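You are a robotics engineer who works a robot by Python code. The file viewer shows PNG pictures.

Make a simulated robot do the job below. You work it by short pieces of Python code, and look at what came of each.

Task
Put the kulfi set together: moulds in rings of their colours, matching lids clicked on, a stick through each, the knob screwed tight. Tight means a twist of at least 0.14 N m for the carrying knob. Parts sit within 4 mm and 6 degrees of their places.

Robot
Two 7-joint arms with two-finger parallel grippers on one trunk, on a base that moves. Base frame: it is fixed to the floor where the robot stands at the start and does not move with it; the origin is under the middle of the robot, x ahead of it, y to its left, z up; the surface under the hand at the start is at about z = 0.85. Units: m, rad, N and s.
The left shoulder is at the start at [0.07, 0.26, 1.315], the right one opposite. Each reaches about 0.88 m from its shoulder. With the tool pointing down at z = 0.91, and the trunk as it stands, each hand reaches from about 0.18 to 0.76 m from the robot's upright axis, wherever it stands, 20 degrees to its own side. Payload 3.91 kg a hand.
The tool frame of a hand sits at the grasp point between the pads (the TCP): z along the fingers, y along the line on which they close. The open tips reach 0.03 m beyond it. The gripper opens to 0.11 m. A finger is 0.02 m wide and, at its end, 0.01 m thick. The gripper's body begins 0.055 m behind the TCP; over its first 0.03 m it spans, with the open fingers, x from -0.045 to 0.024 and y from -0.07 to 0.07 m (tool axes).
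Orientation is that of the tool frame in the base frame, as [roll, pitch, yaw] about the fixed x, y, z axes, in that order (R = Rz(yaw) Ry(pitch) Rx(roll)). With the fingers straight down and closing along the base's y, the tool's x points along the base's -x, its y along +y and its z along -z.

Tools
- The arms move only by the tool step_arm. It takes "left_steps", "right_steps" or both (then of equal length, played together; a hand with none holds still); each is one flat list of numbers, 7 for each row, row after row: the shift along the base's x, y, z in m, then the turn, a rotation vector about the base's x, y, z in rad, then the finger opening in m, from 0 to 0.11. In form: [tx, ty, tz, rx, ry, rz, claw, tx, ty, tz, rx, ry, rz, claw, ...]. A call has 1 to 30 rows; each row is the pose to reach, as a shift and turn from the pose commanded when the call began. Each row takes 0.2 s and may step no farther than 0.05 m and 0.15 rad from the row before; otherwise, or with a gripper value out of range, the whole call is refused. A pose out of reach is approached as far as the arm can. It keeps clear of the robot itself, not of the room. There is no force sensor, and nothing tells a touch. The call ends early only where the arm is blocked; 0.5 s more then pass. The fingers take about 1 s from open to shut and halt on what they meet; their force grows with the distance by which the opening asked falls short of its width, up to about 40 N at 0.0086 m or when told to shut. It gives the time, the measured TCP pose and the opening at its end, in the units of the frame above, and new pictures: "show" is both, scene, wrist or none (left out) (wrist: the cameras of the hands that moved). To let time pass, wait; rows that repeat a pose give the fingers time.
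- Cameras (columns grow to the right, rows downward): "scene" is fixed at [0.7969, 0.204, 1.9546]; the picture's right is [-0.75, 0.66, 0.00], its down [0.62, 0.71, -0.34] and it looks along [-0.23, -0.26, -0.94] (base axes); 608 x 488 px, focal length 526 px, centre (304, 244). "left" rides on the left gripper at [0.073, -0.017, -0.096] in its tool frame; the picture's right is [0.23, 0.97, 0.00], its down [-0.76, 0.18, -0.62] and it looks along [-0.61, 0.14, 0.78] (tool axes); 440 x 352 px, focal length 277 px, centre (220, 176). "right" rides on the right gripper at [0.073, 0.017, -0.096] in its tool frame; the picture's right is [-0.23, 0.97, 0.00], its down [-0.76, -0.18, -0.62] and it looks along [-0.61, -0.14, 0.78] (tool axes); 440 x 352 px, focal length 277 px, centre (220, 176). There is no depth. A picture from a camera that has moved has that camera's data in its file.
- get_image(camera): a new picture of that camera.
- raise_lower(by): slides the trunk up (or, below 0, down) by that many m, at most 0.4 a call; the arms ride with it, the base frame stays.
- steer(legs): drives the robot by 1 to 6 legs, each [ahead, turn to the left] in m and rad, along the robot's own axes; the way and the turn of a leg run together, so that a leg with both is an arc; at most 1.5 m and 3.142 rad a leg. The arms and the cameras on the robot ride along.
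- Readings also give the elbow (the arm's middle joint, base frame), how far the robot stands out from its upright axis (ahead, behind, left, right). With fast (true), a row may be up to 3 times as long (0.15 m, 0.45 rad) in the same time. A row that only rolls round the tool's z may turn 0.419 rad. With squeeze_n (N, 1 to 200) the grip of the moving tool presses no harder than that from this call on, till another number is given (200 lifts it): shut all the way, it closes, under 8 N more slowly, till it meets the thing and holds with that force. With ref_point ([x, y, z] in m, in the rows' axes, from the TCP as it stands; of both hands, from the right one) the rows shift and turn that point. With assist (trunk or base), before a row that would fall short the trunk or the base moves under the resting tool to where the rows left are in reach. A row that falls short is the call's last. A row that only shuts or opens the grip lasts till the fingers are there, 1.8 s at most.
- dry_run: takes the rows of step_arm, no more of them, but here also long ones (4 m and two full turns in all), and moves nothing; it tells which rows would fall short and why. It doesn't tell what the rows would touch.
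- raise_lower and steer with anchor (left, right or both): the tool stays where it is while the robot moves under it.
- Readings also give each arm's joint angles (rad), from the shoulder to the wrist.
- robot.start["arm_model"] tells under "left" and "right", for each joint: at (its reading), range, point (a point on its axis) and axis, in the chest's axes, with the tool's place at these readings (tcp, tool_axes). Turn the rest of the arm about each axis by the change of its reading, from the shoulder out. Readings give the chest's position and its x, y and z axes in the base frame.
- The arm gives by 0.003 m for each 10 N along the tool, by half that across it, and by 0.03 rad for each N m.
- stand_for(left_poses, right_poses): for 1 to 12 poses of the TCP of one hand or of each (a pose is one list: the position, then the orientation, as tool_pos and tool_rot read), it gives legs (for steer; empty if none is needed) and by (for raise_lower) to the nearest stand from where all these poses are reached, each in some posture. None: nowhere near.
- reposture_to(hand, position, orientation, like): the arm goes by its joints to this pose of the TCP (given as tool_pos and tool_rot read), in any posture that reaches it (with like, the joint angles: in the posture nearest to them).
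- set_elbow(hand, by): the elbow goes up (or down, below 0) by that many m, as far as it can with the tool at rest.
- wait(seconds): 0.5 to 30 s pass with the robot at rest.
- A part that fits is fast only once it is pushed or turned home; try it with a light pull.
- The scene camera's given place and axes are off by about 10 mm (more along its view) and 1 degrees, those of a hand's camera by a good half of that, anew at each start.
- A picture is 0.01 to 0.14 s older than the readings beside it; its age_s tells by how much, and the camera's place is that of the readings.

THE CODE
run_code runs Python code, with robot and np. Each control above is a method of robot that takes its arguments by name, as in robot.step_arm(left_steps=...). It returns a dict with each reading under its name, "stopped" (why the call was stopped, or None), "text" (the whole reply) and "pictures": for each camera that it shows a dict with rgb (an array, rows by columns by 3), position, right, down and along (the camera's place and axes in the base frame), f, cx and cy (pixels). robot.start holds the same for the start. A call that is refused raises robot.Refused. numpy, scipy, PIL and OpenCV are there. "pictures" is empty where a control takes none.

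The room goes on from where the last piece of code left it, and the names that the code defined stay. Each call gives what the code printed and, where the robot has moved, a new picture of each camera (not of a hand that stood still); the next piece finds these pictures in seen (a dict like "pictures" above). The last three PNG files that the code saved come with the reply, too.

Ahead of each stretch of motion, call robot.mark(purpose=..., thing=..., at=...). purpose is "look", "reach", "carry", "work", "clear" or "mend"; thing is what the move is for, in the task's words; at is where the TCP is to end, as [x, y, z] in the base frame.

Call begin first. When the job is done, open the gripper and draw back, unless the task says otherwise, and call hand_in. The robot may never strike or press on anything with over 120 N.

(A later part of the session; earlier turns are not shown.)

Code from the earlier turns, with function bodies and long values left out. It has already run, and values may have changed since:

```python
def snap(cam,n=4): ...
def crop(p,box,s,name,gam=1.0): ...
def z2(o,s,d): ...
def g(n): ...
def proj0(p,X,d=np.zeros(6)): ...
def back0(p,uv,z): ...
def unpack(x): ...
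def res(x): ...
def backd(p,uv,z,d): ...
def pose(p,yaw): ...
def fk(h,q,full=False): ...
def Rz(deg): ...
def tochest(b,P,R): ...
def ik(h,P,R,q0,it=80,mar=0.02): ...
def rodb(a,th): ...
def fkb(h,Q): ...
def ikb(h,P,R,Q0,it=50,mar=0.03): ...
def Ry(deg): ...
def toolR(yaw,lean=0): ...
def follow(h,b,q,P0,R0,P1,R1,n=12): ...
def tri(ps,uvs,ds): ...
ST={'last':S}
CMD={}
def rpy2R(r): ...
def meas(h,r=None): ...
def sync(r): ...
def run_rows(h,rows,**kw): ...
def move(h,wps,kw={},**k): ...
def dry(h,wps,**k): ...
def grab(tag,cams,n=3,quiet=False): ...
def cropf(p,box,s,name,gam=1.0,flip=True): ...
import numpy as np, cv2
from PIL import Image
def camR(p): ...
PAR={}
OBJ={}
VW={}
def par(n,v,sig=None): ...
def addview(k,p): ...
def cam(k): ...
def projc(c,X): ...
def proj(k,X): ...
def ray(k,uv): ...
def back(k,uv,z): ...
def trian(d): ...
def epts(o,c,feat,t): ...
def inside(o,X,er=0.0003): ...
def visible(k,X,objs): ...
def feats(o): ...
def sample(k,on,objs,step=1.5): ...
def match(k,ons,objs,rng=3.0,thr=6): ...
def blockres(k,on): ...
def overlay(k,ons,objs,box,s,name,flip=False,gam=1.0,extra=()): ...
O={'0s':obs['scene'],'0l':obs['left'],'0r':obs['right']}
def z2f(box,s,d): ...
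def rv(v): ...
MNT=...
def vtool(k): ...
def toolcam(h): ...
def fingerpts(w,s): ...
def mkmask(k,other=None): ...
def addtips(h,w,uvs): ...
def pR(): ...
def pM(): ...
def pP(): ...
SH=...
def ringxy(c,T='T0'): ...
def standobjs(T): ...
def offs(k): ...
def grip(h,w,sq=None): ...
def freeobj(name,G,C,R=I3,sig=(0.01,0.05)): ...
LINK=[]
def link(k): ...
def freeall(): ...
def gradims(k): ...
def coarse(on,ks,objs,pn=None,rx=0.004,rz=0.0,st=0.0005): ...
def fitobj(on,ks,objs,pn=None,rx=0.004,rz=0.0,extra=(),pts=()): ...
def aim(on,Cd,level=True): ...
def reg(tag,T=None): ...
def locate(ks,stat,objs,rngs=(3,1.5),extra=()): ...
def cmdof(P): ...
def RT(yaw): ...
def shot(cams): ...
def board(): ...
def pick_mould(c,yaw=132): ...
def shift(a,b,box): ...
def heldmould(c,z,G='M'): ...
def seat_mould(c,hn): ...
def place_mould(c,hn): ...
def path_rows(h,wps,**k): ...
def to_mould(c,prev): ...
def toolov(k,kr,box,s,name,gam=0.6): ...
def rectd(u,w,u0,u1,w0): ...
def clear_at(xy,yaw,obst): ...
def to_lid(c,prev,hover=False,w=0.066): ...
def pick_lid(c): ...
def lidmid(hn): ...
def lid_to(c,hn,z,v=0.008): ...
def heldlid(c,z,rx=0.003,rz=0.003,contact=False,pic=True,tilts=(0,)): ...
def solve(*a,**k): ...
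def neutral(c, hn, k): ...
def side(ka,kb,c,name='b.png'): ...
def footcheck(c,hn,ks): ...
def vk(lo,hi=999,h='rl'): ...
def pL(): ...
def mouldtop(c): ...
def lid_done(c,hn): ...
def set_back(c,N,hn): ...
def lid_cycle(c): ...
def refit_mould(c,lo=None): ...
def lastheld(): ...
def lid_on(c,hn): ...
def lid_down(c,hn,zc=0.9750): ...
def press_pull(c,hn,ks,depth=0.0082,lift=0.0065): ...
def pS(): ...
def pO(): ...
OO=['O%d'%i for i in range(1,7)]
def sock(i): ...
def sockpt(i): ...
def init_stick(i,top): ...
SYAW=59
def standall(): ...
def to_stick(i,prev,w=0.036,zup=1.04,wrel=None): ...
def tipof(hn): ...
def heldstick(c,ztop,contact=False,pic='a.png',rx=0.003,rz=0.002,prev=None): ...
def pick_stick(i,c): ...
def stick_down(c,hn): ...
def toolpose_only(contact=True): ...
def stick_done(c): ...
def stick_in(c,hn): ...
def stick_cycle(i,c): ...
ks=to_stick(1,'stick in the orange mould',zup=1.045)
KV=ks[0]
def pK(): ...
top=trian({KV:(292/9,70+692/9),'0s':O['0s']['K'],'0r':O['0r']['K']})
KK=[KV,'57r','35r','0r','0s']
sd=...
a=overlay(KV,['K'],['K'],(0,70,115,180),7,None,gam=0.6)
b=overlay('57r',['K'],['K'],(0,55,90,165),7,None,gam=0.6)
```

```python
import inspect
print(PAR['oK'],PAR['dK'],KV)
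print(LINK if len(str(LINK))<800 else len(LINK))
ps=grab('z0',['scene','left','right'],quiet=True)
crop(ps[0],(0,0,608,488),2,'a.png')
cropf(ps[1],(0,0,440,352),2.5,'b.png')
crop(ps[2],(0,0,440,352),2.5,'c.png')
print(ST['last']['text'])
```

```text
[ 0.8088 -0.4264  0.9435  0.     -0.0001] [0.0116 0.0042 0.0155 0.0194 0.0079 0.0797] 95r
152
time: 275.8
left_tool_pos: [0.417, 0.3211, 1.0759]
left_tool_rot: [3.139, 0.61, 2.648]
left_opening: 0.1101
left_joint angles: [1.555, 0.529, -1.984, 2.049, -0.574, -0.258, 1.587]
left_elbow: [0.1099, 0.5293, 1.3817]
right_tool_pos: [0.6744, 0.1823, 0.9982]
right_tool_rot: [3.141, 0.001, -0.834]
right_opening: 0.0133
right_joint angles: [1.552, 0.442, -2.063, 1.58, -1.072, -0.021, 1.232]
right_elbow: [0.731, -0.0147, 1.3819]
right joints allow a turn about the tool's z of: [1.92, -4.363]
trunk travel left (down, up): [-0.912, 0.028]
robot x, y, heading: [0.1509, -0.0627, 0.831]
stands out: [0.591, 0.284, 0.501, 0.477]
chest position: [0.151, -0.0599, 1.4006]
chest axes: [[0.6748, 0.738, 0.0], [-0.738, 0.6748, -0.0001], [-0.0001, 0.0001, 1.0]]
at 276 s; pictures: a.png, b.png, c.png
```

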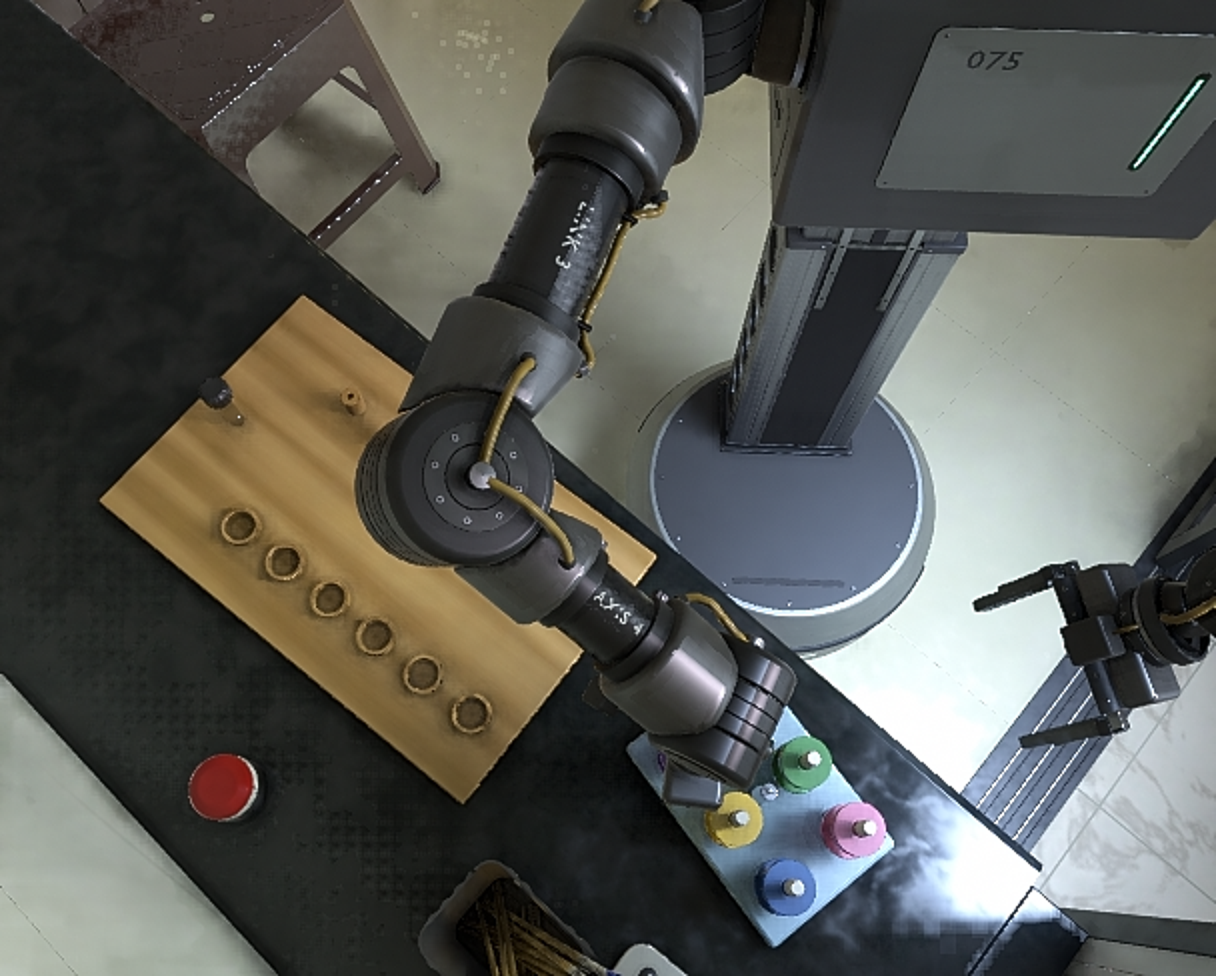

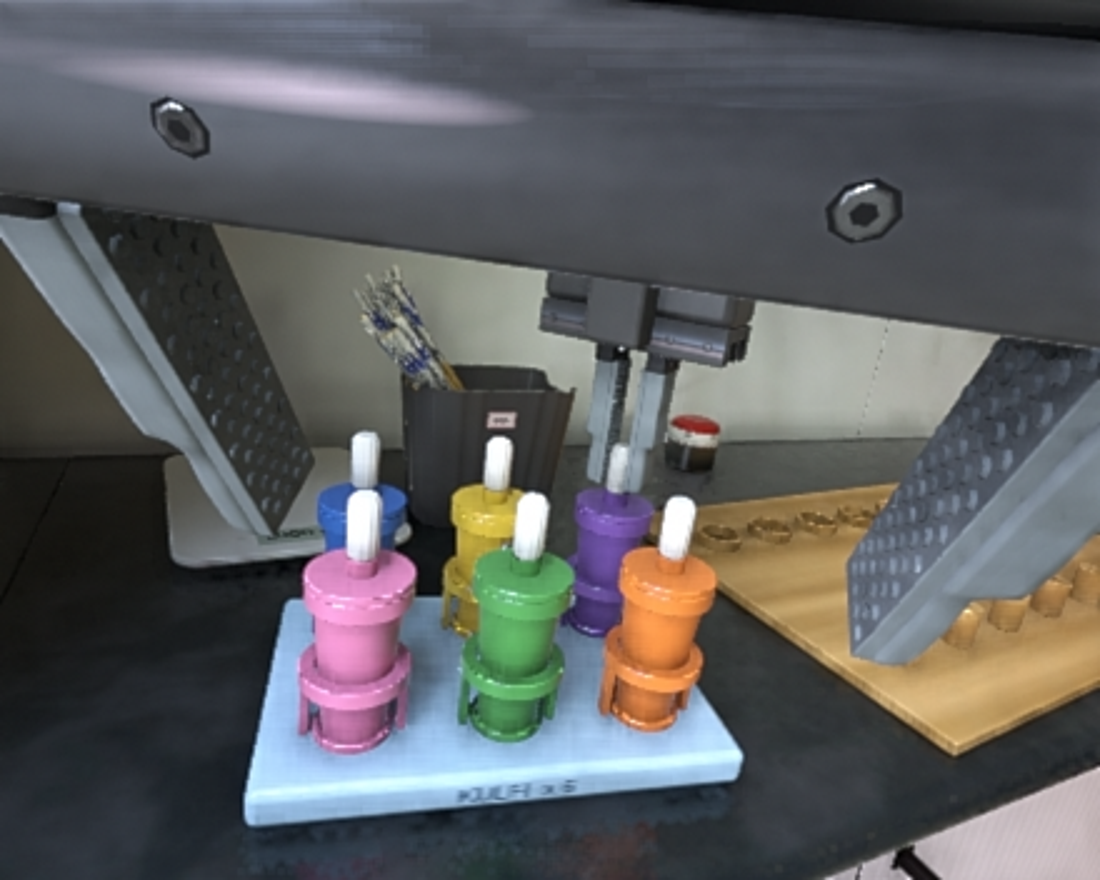

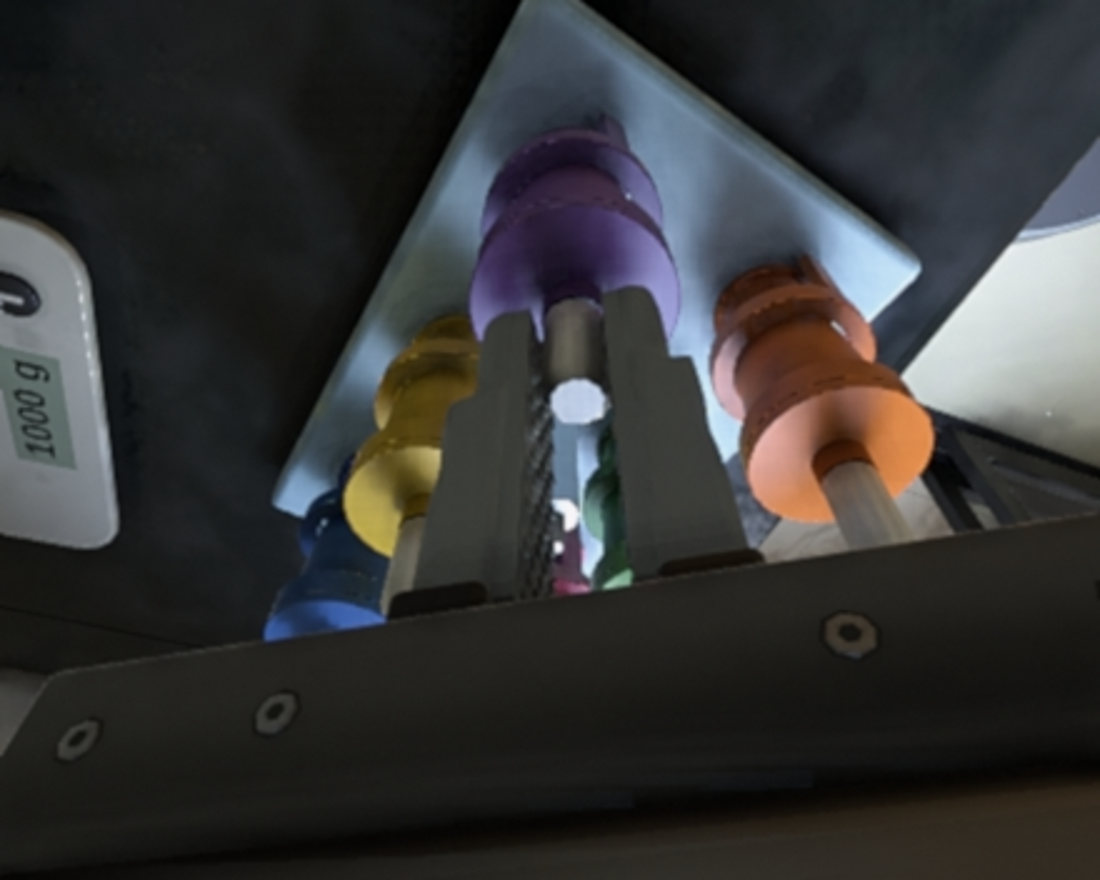

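```python
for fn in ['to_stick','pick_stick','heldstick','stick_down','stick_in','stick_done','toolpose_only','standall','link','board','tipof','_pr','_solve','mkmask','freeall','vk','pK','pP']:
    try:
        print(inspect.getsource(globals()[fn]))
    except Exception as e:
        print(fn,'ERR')
print(SH['K'], SH['K']['prof'](), OBJ['postT0']['prof'](), PAR['dP'], OBJ['K'])
```

```text
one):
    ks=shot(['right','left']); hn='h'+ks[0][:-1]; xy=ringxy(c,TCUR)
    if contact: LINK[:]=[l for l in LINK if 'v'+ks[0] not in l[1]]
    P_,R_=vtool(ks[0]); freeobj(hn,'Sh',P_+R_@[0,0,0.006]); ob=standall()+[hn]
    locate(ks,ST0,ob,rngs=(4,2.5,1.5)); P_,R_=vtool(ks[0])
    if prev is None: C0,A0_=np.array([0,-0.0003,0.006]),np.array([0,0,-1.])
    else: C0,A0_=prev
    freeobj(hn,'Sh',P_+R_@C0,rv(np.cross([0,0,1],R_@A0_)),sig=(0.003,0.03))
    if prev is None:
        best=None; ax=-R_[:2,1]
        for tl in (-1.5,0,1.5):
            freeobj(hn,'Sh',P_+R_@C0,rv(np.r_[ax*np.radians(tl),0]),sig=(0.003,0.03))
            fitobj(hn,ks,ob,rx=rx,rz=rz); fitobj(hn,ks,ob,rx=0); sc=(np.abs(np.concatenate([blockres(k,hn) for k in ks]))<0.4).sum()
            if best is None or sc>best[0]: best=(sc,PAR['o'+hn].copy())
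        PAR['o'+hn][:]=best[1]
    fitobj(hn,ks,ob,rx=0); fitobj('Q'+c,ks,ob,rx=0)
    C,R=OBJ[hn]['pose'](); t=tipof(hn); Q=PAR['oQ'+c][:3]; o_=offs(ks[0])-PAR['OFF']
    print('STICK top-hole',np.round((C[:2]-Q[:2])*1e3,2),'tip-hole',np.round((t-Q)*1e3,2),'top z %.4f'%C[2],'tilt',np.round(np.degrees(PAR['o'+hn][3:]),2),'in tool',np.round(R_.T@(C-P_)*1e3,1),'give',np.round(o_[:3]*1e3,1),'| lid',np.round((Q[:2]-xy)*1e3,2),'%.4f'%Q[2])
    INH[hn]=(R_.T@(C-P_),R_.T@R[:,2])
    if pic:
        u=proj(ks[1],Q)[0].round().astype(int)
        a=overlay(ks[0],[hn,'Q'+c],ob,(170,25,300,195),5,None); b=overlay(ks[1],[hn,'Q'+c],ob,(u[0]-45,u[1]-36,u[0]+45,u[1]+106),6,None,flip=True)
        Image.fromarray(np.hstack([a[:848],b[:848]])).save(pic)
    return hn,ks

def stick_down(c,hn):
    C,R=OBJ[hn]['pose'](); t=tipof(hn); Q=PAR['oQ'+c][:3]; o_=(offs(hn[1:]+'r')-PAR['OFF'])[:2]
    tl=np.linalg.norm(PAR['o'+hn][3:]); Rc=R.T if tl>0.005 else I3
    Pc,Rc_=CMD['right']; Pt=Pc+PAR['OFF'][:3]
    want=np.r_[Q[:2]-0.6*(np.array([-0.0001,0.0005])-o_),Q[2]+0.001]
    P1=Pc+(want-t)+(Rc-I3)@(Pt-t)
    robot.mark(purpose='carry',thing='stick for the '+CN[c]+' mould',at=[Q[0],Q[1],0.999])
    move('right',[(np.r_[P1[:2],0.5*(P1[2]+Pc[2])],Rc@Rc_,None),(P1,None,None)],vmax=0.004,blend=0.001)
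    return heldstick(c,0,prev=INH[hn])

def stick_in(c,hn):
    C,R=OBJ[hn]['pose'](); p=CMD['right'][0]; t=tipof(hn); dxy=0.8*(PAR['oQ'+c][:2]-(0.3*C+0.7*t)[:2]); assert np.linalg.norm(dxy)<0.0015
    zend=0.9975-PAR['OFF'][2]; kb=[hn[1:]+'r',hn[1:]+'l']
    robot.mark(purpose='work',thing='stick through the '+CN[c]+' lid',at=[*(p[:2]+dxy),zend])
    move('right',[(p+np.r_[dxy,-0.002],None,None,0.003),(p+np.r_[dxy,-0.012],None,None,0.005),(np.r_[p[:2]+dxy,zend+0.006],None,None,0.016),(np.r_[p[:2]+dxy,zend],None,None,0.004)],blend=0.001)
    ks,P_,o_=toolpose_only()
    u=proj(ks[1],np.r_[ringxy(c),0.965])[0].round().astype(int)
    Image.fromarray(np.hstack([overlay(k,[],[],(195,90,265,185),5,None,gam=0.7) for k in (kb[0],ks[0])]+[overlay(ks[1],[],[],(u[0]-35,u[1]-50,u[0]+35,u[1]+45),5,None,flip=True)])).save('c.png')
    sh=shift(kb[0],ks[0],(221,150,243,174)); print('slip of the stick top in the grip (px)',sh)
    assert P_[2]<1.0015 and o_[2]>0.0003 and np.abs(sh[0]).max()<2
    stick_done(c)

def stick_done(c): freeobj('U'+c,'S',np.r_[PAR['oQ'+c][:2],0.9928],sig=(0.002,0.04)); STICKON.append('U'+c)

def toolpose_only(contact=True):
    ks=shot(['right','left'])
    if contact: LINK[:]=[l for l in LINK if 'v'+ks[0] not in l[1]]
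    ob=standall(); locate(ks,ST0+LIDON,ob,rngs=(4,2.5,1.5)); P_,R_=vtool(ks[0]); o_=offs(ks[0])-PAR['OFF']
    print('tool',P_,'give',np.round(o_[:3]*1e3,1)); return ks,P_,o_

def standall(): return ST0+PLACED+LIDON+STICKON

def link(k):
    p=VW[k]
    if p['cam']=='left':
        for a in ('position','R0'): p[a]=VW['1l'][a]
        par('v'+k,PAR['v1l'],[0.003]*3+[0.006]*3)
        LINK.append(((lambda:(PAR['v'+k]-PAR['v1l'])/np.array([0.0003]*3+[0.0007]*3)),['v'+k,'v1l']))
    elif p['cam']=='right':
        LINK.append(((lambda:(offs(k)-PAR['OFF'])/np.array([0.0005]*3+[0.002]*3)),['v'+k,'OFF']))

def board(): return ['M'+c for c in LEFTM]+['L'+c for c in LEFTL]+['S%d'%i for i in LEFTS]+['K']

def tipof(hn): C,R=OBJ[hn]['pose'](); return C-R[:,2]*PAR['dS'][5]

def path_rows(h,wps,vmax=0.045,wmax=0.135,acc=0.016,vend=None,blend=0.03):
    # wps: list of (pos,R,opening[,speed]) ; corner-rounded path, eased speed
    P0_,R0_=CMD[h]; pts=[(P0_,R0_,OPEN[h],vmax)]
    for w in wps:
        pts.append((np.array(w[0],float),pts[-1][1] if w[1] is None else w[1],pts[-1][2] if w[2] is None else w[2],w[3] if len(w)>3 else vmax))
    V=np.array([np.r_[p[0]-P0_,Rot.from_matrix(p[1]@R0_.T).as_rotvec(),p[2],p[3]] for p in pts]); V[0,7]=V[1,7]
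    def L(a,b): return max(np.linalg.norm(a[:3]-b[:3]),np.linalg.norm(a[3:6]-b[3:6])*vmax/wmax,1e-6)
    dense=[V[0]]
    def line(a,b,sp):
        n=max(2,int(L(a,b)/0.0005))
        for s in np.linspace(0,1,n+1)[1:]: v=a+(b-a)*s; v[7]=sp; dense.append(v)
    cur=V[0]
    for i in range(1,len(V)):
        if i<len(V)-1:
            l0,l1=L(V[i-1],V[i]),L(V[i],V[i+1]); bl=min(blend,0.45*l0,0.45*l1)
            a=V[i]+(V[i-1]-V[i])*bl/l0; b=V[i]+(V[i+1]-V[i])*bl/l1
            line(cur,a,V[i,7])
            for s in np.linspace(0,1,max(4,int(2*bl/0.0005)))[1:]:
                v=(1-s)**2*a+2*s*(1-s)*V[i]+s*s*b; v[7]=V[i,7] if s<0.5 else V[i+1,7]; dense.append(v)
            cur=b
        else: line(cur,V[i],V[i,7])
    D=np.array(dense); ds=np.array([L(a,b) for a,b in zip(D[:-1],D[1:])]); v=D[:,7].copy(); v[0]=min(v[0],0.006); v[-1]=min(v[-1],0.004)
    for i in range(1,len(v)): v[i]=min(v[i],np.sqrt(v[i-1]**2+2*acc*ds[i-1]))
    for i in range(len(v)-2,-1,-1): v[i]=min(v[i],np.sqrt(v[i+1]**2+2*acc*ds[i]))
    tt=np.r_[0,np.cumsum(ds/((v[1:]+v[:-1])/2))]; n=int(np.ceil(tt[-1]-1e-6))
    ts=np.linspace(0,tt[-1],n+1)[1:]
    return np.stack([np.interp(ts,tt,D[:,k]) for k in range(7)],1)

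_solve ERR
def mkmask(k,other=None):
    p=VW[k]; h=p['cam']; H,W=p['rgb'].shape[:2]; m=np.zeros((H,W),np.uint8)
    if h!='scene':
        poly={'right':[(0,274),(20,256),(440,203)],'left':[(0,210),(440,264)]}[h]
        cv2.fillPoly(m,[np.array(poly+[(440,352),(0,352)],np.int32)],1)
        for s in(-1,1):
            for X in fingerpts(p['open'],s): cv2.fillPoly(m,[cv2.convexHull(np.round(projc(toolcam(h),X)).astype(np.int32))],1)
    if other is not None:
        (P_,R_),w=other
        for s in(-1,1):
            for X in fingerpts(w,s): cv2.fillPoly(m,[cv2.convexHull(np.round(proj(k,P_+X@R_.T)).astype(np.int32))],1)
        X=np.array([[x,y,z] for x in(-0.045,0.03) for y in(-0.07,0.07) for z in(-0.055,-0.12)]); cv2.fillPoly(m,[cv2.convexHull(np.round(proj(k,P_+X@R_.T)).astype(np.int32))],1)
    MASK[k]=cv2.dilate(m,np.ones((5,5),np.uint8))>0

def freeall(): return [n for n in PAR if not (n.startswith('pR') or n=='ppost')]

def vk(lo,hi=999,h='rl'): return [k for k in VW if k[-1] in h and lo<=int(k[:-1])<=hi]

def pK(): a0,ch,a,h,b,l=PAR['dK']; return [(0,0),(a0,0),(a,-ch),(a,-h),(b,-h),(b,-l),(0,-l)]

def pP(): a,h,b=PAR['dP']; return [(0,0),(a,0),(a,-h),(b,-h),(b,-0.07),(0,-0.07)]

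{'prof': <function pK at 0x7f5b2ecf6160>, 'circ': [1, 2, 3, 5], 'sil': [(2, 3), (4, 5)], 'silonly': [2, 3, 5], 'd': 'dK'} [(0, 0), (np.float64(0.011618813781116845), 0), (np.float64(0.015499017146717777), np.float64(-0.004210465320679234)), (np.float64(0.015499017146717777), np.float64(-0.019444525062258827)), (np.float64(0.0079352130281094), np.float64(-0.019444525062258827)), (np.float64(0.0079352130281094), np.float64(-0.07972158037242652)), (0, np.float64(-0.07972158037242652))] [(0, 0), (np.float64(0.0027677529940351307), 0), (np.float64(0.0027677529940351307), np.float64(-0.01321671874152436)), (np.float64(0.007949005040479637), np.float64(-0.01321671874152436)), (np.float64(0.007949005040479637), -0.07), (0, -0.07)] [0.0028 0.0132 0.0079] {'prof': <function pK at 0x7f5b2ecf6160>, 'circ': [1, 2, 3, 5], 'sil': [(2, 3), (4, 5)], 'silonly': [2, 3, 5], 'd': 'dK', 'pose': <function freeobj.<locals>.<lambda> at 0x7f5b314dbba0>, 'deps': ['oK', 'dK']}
at 276 s; pictures: none, as the robot has not moved
```

```python
PAR['dK'][5]=0.084
u=proj('95r',PAR['oK'][:3]-[0,0,0.04])[0].round().astype(int); print(u)
a=overlay('95r',['K'],['K'],(u[0]-60,u[1]-60,u[0]+60,u[1]+60),7,None,gam=0.6); b=overlay('95r',[],[],(u[0]-60,u[1]-60,u[0]+60,u[1]+60),7,None,gam=0.6)
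Image.fromarray(np.hstack([a,b])).save('a.png')
print(VW['95r']['cmd'][0])
K=PAR['oK'][:3].copy(); p=CMD['right'][0]
for yaw in (200,240):
    wps=[(np.r_[p[:2],1.05],None,0.036),(np.r_[0.70,0.05,1.06],RT(150),None),(cmdof(np.r_[K[:2],1.01]),RT(yaw),0.07)]
    dry('right',wps)
```

```text
[ 60 120]
[ 0.6951 -0.3522  1.002 ]
18 rows; every row is in reach
18 rows; every row is in reach
at 276 s; pictures: scene, a.png
```

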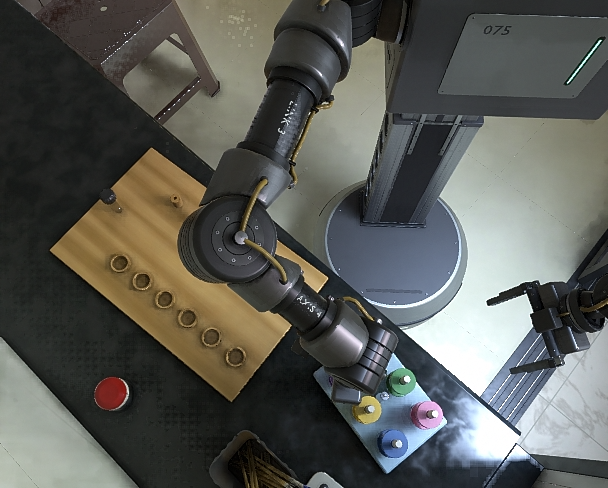

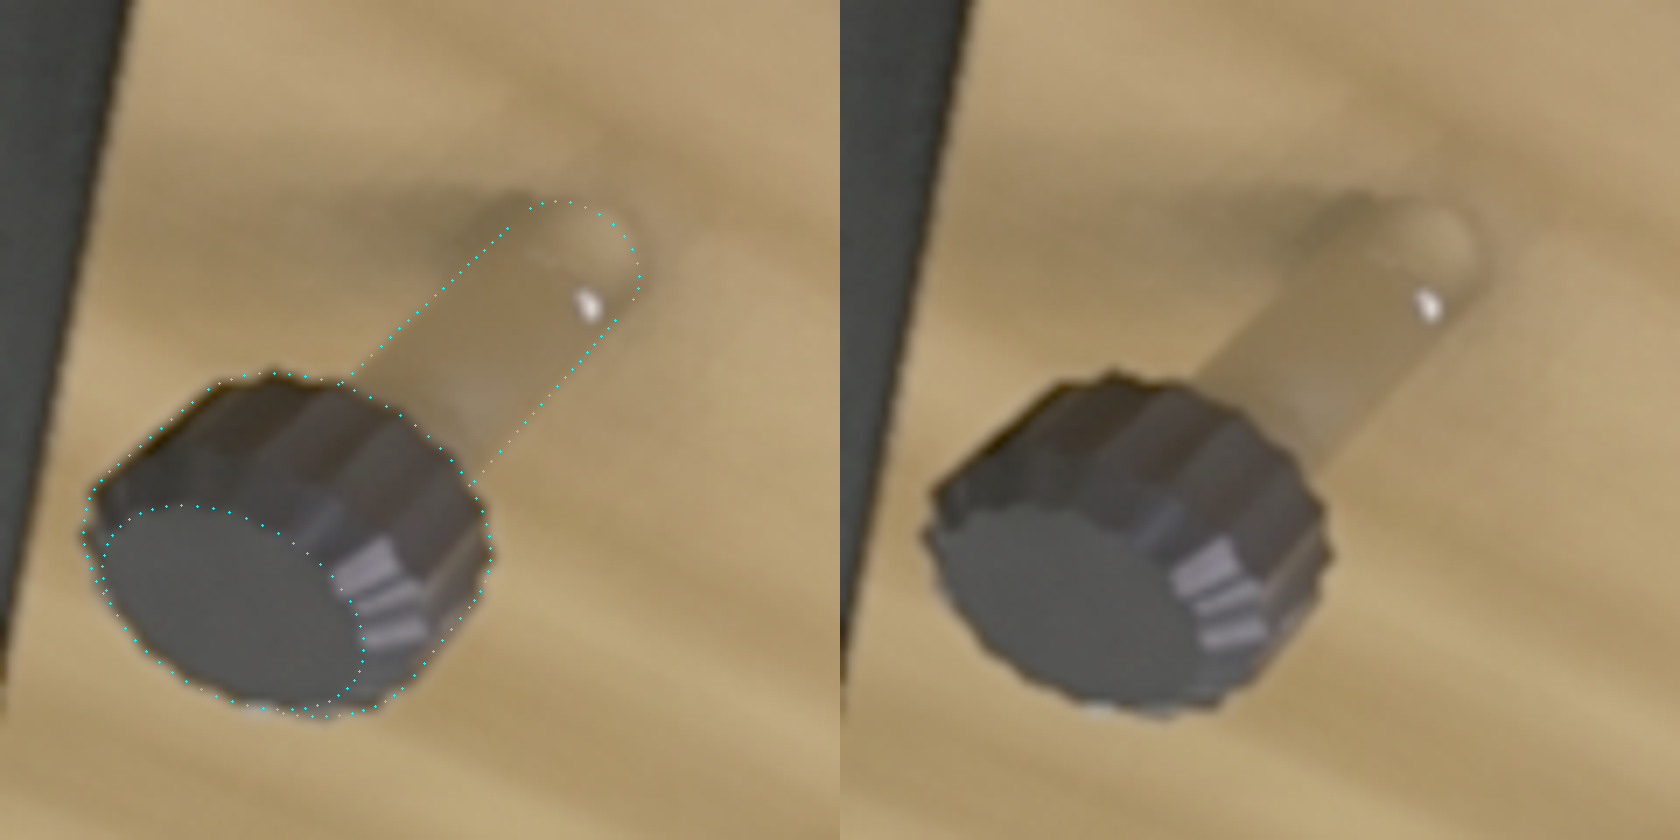

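```python
p=CMD['right'][0]; K=PAR['oK'][:3].copy(); tgt=cmdof(np.r_[K[:2],0.955]); KYAW=240
robot.mark(purpose='clear',thing='stick in the purple mould',at=[p[0],p[1],1.045])
grip('right',0.036)
robot.mark(purpose='reach',thing='carrying knob',at=tgt.tolist())
move('right',[(np.r_[p[:2],1.047],None,None),(np.r_[p[:2]+0.25*(tgt-p)[:2],1.05],RT(132+0.25*(KYAW-132)),None),(np.r_[tgt[:2],1.025],RT(KYAW),0.06),(np.r_[tgt[:2],0.992],None,None)],blend=0.02)
ks=shot(['right','left']); k=ks[0]
print(ST['last']['right_joint angles'], ks)
overlay(k,['K'],['K'],(110,40,330,240),4.5,'a.png',gam=0.7); cropf(VW[ks[1]],(135,10,355,190),5,'b.png')
```

```text
right t=276.6 pos [0.6744 0.1829 0.998 ] err mm [-0.6 -0.2  1.4] rot err deg [0.05 0.04 0.21] open 0.0356 rows 1
right t=281.3 pos [ 0.8084 -0.4243  0.9931] err mm [0.2 1.7 1.1] rot err deg [-0.08 -0.33  0.04] open 0.0601 rows 18
[1.578, 1.827, -2.145, 1.497, -1.0, 0.037, -2.107] ['99r', '99l']
at 281 s; pictures: scene, right, a.png, b.png
```

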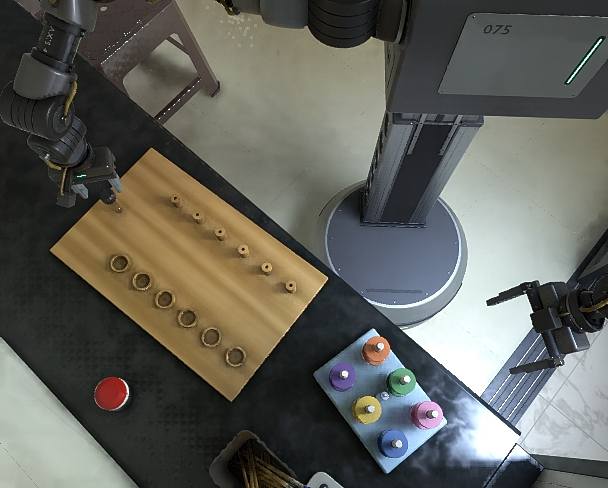

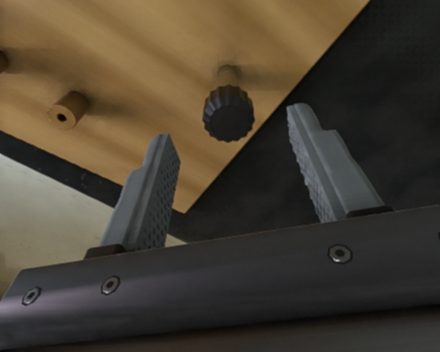

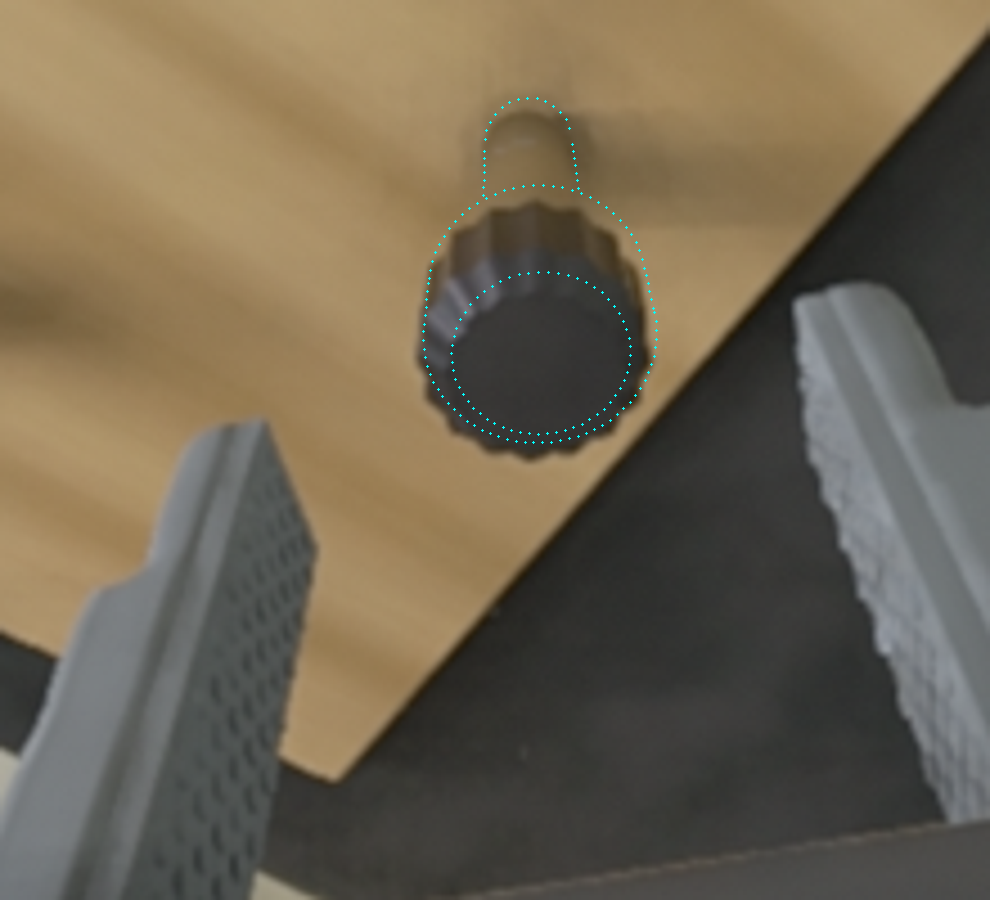

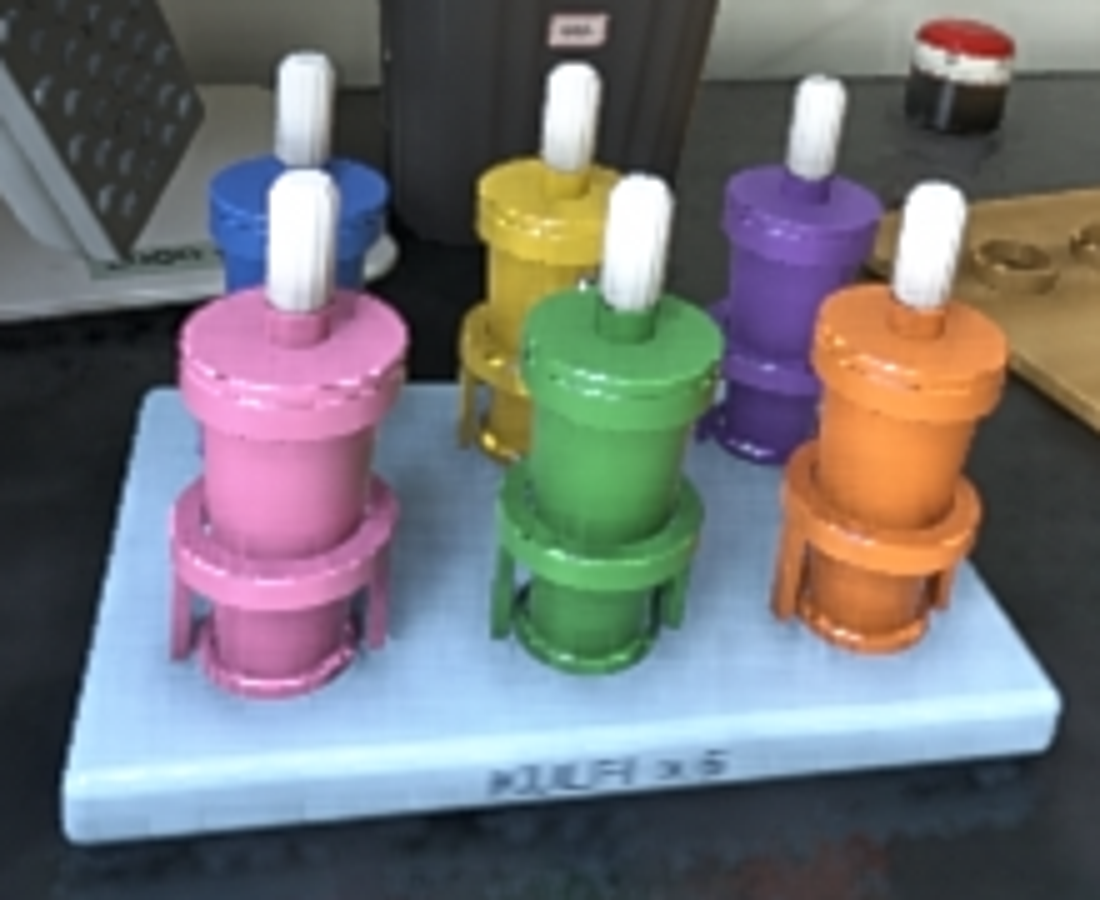

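```python
k='99r'; ob=['K']+OO
print(OO, PAR['oK'])
# loosen the link for this view a bit (hand lag), use sockets + knob in two views
LINK[:]=[l for l in LINK if 'v'+k not in l[1]]
LINK.append(((lambda:(offs('99r')-PAR['OFF'])/np.array([0.001,0.001,0.0005]+[0.003]*3)),['v99r','OFF']))
for rng in (6,4,2.5,1.5):
    match(k,['K']+OO,ob,rng=rng); match('95r',['K'],ob,rng=min(rng,2.5))
    keys=[(k,'K'),('95r','K')]+[(k,o) for o in OO]
    par('oK',PAR['oK'].copy(),[0.002,0.002,0.002,0.0005,0.0005])
    solve(['v'+k,'oK'],keys=keys,pts=LINK,it=3)
P_,R_=vtool(k); print('K',PAR['oK'],'offs',np.round((offs(k)-PAR['OFF'])*1e3,2),'K in tool',np.round(R_.T@(PAR['oK'][:3]-P_)*1e3,2))
overlay(k,ob,ob,(0,30,330,200),4.5,'a.png',gam=0.7)
a=overlay(k,['K'],['K'],(190,55,270,150),9,None,gam=0.5); b=overlay(k,[],[],(190,55,270,150),9,None,gam=0.5)
Image.fromarray(np.hstack([a,b])).save('b.png')
```

```text
['O1', 'O2', 'O3', 'O4', 'O5', 'O6'] [ 0.8088 -0.4264  0.9435  0.     -0.0001]
K [ 0.8082 -0.4262  0.9441  0.0002 -0.0002] offs [ 1.23  1.41 -0.39 -0.62 -3.54 -0.14] K in tool [-2.07 -1.09 48.44]
at 281 s; pictures: a.png, b.png
```

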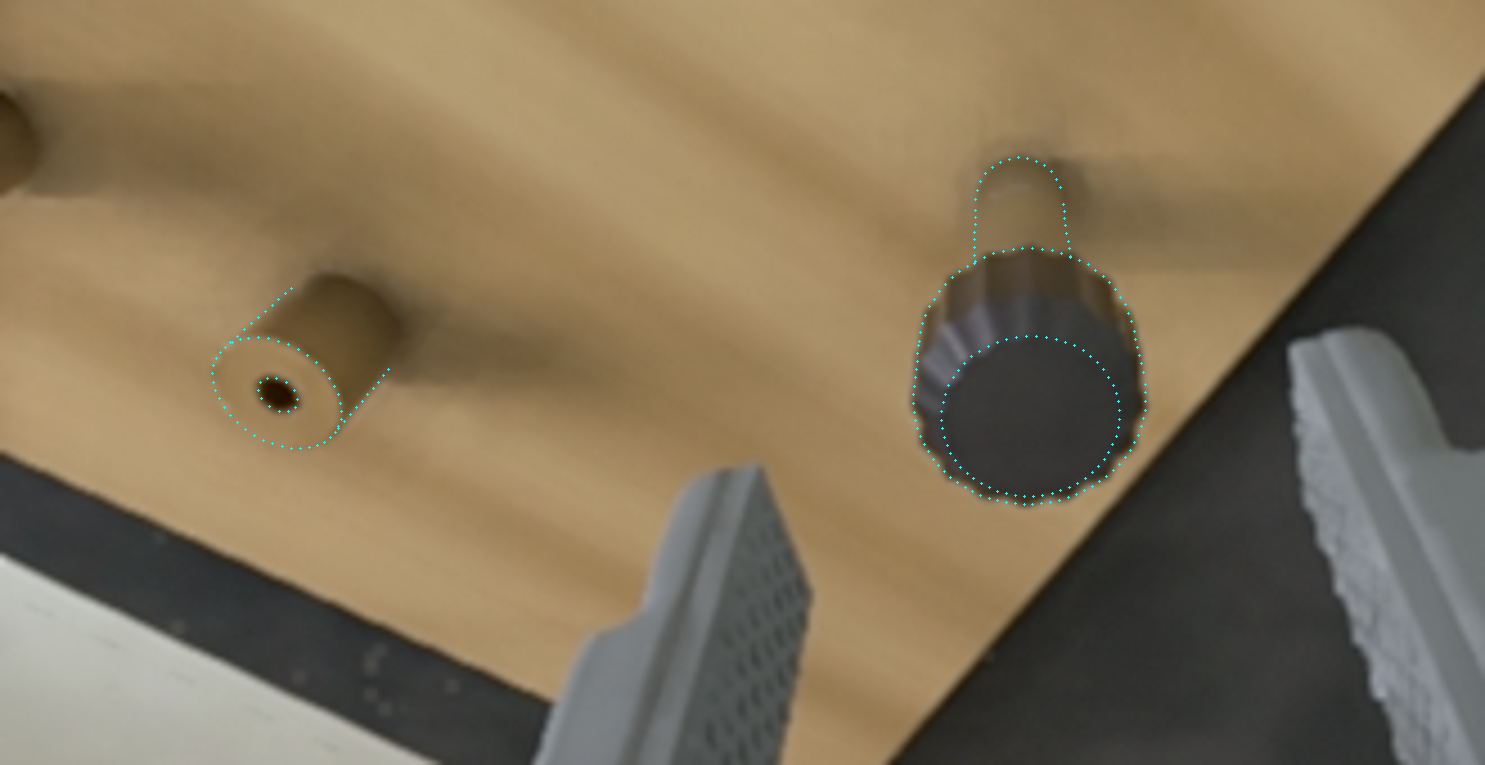

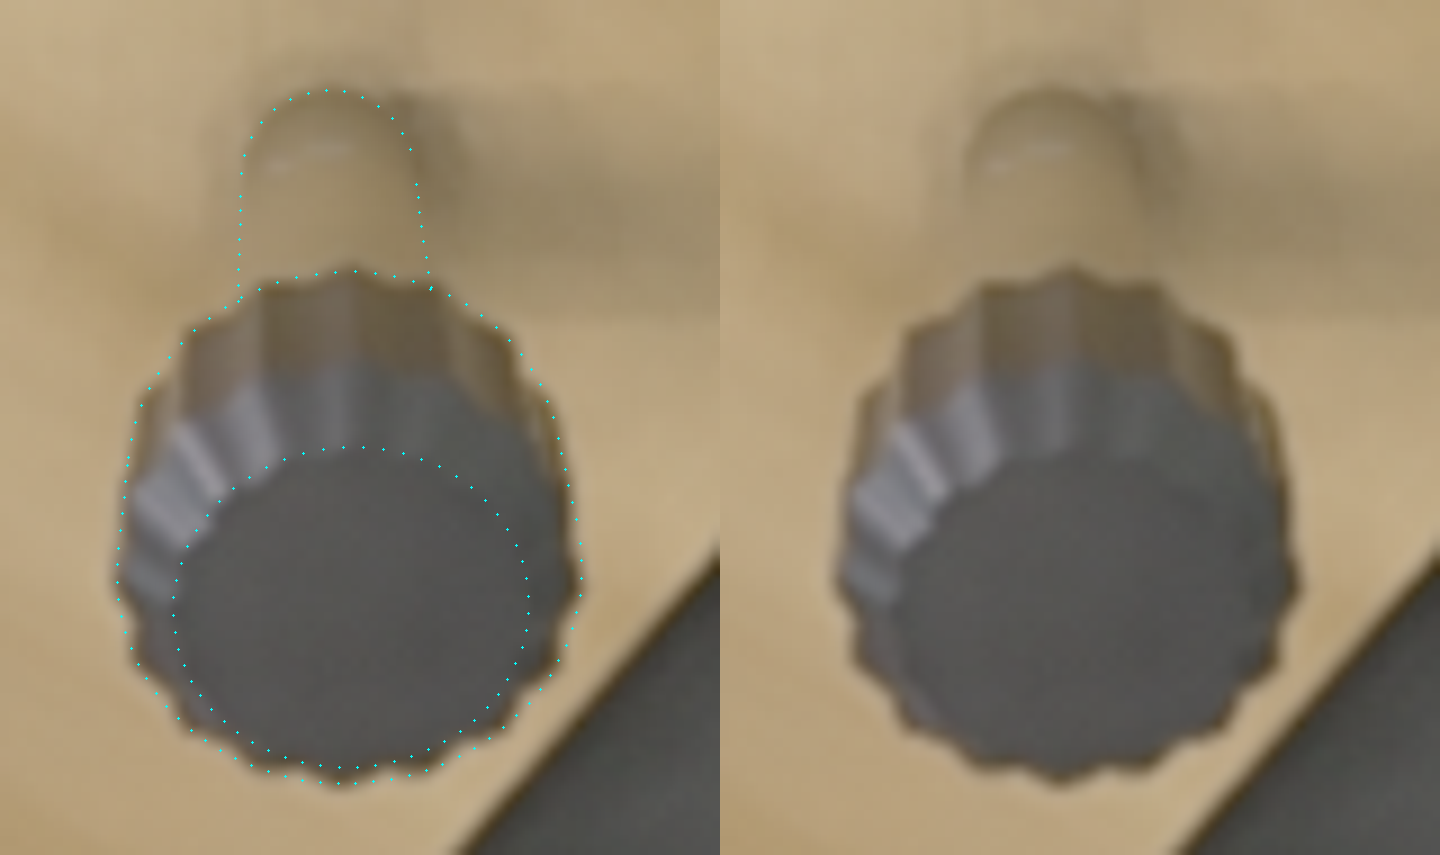

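```python
K=PAR['oK'][:3].copy(); o_=offs('99r')-PAR['OFF']
tgt=cmdof(np.r_[K[:2],0.9535])-np.r_[0.5*o_[:2],0]+CMD['right'][1]@[0,0.0003,0]
robot.mark(purpose='reach',thing='carrying knob',at=tgt.tolist())
move('right',[(np.r_[tgt[:2],0.975],None,0.046),(tgt,None,None)],vmax=0.014,blend=0.005)
ks=shot(['right']); k=ks[0]; ob=['K']+OO
def loose(k,s=0.001):
    LINK[:]=[l for l in LINK if 'v'+k not in l[1]]
    LINK.append(((lambda:(offs(k)-PAR['OFF'])/np.array([s,s,0.0005]+[0.003]*3)),['v'+k,'OFF']))
loose(k)
for rng in (5,3,2,1.5):
    match(k,['K']+OO,ob,rng=rng)
    solve(['v'+k],keys=[(k,o) for o in ob],pts=LINK,it=3)
P_,R_=vtool(k); print('offs',np.round((offs(k)-PAR['OFF'])*1e3,2),'K in tool',np.round(R_.T@(PAR['oK'][:3]-P_)*1e3,2), 'axis in tool',np.round(np.degrees(R_.T@[0,0,1]),2))
overlay(k,ob,ob,(0,20,330,220),4.5,'a.png',gam=0.7)
```

```text
right t=282.6 pos [ 0.8065 -0.4257  0.954 ] err mm [-0.8  1.   1.4] rot err deg [-0.04 -0.03  0.15] open 0.0463 rows 4
offs [ 1.37  0.99 -0.28  0.85 -0.8  -0.57] K in tool [-0.64 -0.81  9.16] axis in tool [  0.07   0.02 -57.3 ]
at 283 s; pictures: scene, right, a.png
```

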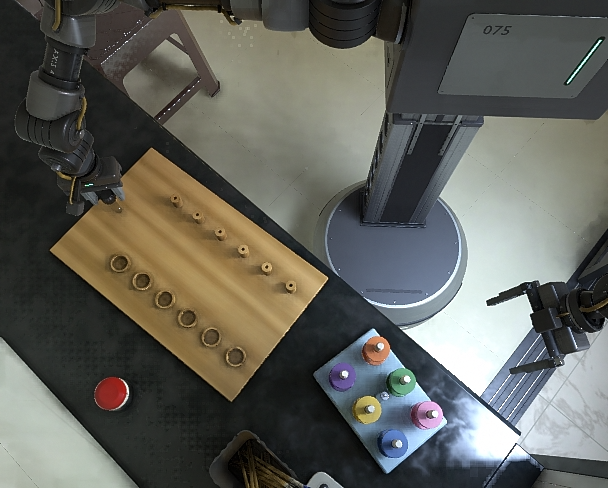

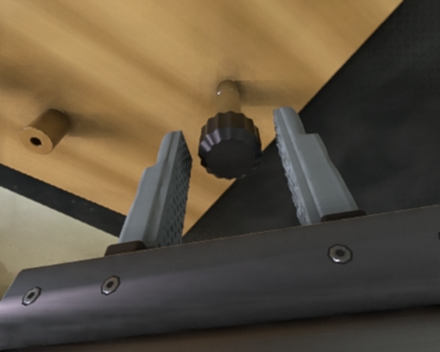

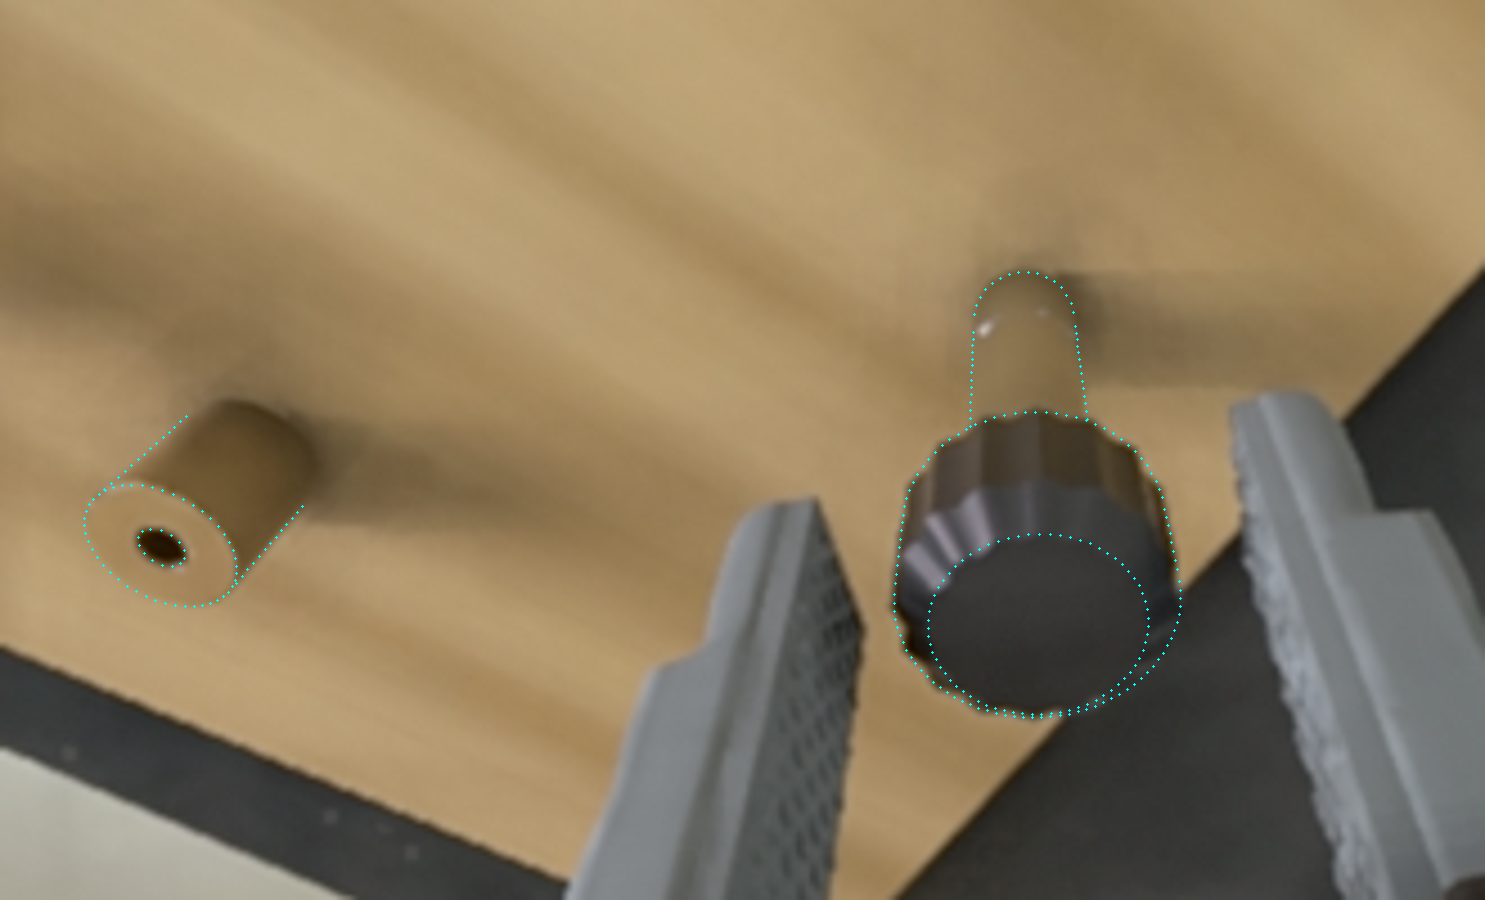

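```python
def yawof(R): return np.degrees(np.arctan2(-R[1,0],-R[0,0]))%360
for k in VW:
    if k[-1]=='r' and (int(k[:-1])<7 or int(k[:-1]) in (9,15,19,23,27,35,42,50,57,64,72,79,83,87,91,95,99,100)):
        c=VW[k]['cmd']; o_=offs(k); rd=VW[k]['tool'][0]-c[0]
        print(k,'yaw %.0f'%yawof(c[1]),np.round(c[0],3),'offs',np.round(o_*1e3,1),'read',np.round(rd*1e3,1))
print(SYAW, PAR['mright'], MNT['right'], PAR['OFF'])
# reading-minus-command statistics by region
A=np.array([np.r_[VW[k]['cmd'][0],VW[k]['tool'][0]-VW[k]['cmd'][0]] for k in VW if k[-1]=='r'])
for nm,m in (('board',A[:,1]<0.05),('tray',A[:,1]>0.1)): print(nm,m.sum(),np.round(A[m,3:].mean(0)*1e3,2),np.round(A[m,3:].std(0)*1e3,2))
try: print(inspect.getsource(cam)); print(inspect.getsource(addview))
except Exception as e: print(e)
```

```text
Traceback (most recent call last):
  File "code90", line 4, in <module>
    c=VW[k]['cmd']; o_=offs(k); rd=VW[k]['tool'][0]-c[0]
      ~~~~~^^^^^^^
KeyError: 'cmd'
at 283 s; pictures: none, as the robot has not moved
```

```python
RV=[k for k in VW if k[-1]=='r' and 'cmd' in VW[k]]
for k in RV:
    if (int(k[:-1])<7 or int(k[:-1]) in (9,15,19,23,27,35,42,50,57,64,72,79,83,87,91,95,99,100)):
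        c=VW[k]['cmd']; o_=offs(k); rd=VW[k]['tool'][0]-c[0]
        print(k,'yaw %.0f'%yawof(c[1]),np.round(c[0],3),'offs',np.round(o_*1e3,1),'read',np.round(rd*1e3,1))
print(SYAW, PAR['mright'], MNT['right'], PAR['OFF'])
A=np.array([np.r_[VW[k]['cmd'][0],VW[k]['tool'][0]-VW[k]['cmd'][0]] for k in RV])
for nm,m in (('board',A[:,1]<0.05),('tray',A[:,1]>0.1)): print(nm,m.sum(),np.round(A[m,3:].mean(0)*1e3,2),np.round(A[m,3:].std(0)*1e3,2))
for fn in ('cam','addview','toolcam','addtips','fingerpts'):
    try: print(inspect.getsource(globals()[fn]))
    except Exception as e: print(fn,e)
print(PAR['ftip'])
```

```text
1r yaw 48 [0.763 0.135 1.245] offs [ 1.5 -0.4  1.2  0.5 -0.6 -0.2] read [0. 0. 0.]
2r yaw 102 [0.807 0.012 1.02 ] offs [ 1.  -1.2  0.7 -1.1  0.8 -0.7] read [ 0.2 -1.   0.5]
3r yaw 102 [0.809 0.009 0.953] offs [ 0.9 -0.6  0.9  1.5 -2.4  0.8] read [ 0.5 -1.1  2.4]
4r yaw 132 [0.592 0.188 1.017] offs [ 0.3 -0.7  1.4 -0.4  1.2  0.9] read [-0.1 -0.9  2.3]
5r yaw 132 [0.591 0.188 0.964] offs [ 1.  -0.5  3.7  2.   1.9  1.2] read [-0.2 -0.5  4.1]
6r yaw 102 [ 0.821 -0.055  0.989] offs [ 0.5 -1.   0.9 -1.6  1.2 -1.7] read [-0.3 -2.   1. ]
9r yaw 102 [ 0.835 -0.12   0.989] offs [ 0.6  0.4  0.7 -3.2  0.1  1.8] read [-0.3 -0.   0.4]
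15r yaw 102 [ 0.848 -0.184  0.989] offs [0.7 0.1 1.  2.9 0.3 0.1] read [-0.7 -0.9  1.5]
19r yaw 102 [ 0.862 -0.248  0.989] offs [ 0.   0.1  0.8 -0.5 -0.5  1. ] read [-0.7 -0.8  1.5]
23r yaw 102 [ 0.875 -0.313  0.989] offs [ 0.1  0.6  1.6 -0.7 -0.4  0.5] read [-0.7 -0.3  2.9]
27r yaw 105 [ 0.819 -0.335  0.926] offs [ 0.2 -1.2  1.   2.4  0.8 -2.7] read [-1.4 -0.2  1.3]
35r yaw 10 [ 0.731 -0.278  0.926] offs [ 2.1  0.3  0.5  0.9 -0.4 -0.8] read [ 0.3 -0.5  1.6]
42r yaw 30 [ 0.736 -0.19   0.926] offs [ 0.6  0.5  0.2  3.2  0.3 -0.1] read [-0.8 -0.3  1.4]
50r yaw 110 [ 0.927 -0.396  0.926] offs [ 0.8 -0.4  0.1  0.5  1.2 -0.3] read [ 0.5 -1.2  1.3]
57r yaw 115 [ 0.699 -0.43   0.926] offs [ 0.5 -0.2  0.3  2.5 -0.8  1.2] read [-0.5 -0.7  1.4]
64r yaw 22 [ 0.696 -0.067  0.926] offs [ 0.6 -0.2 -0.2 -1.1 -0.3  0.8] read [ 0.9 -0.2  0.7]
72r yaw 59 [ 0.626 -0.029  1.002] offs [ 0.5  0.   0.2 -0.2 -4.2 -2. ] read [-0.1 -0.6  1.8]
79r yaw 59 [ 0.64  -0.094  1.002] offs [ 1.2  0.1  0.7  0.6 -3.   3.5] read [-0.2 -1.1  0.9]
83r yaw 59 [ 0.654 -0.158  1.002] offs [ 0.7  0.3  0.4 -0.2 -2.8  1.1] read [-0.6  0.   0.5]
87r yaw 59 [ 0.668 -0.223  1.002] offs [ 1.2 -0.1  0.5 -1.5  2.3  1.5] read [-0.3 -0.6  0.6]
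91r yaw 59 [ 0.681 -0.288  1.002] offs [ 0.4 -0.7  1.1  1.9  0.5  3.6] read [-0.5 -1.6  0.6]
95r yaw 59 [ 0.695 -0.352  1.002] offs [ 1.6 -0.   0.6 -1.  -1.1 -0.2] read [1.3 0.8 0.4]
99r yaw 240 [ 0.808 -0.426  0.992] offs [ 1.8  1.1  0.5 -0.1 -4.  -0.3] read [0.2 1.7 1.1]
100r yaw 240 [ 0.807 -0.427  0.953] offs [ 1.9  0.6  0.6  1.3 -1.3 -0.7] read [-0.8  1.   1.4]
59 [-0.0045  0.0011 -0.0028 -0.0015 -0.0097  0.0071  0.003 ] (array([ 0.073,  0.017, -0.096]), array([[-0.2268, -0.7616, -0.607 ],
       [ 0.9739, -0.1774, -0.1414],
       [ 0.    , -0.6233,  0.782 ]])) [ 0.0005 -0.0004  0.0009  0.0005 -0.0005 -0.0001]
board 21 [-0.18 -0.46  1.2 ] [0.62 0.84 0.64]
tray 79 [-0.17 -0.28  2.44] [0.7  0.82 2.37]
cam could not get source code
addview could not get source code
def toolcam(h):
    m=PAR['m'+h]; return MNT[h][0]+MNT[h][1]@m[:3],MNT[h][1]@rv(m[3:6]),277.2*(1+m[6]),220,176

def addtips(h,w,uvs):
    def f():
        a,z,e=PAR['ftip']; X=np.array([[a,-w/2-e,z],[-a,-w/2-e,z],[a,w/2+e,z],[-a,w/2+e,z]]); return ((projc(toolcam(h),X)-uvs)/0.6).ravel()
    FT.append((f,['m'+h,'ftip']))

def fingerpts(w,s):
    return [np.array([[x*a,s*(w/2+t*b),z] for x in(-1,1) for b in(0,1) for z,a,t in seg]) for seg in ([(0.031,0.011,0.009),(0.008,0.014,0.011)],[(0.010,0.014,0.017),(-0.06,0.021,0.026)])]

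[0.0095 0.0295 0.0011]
at 283 s; pictures: none, as the robot has not moved
```

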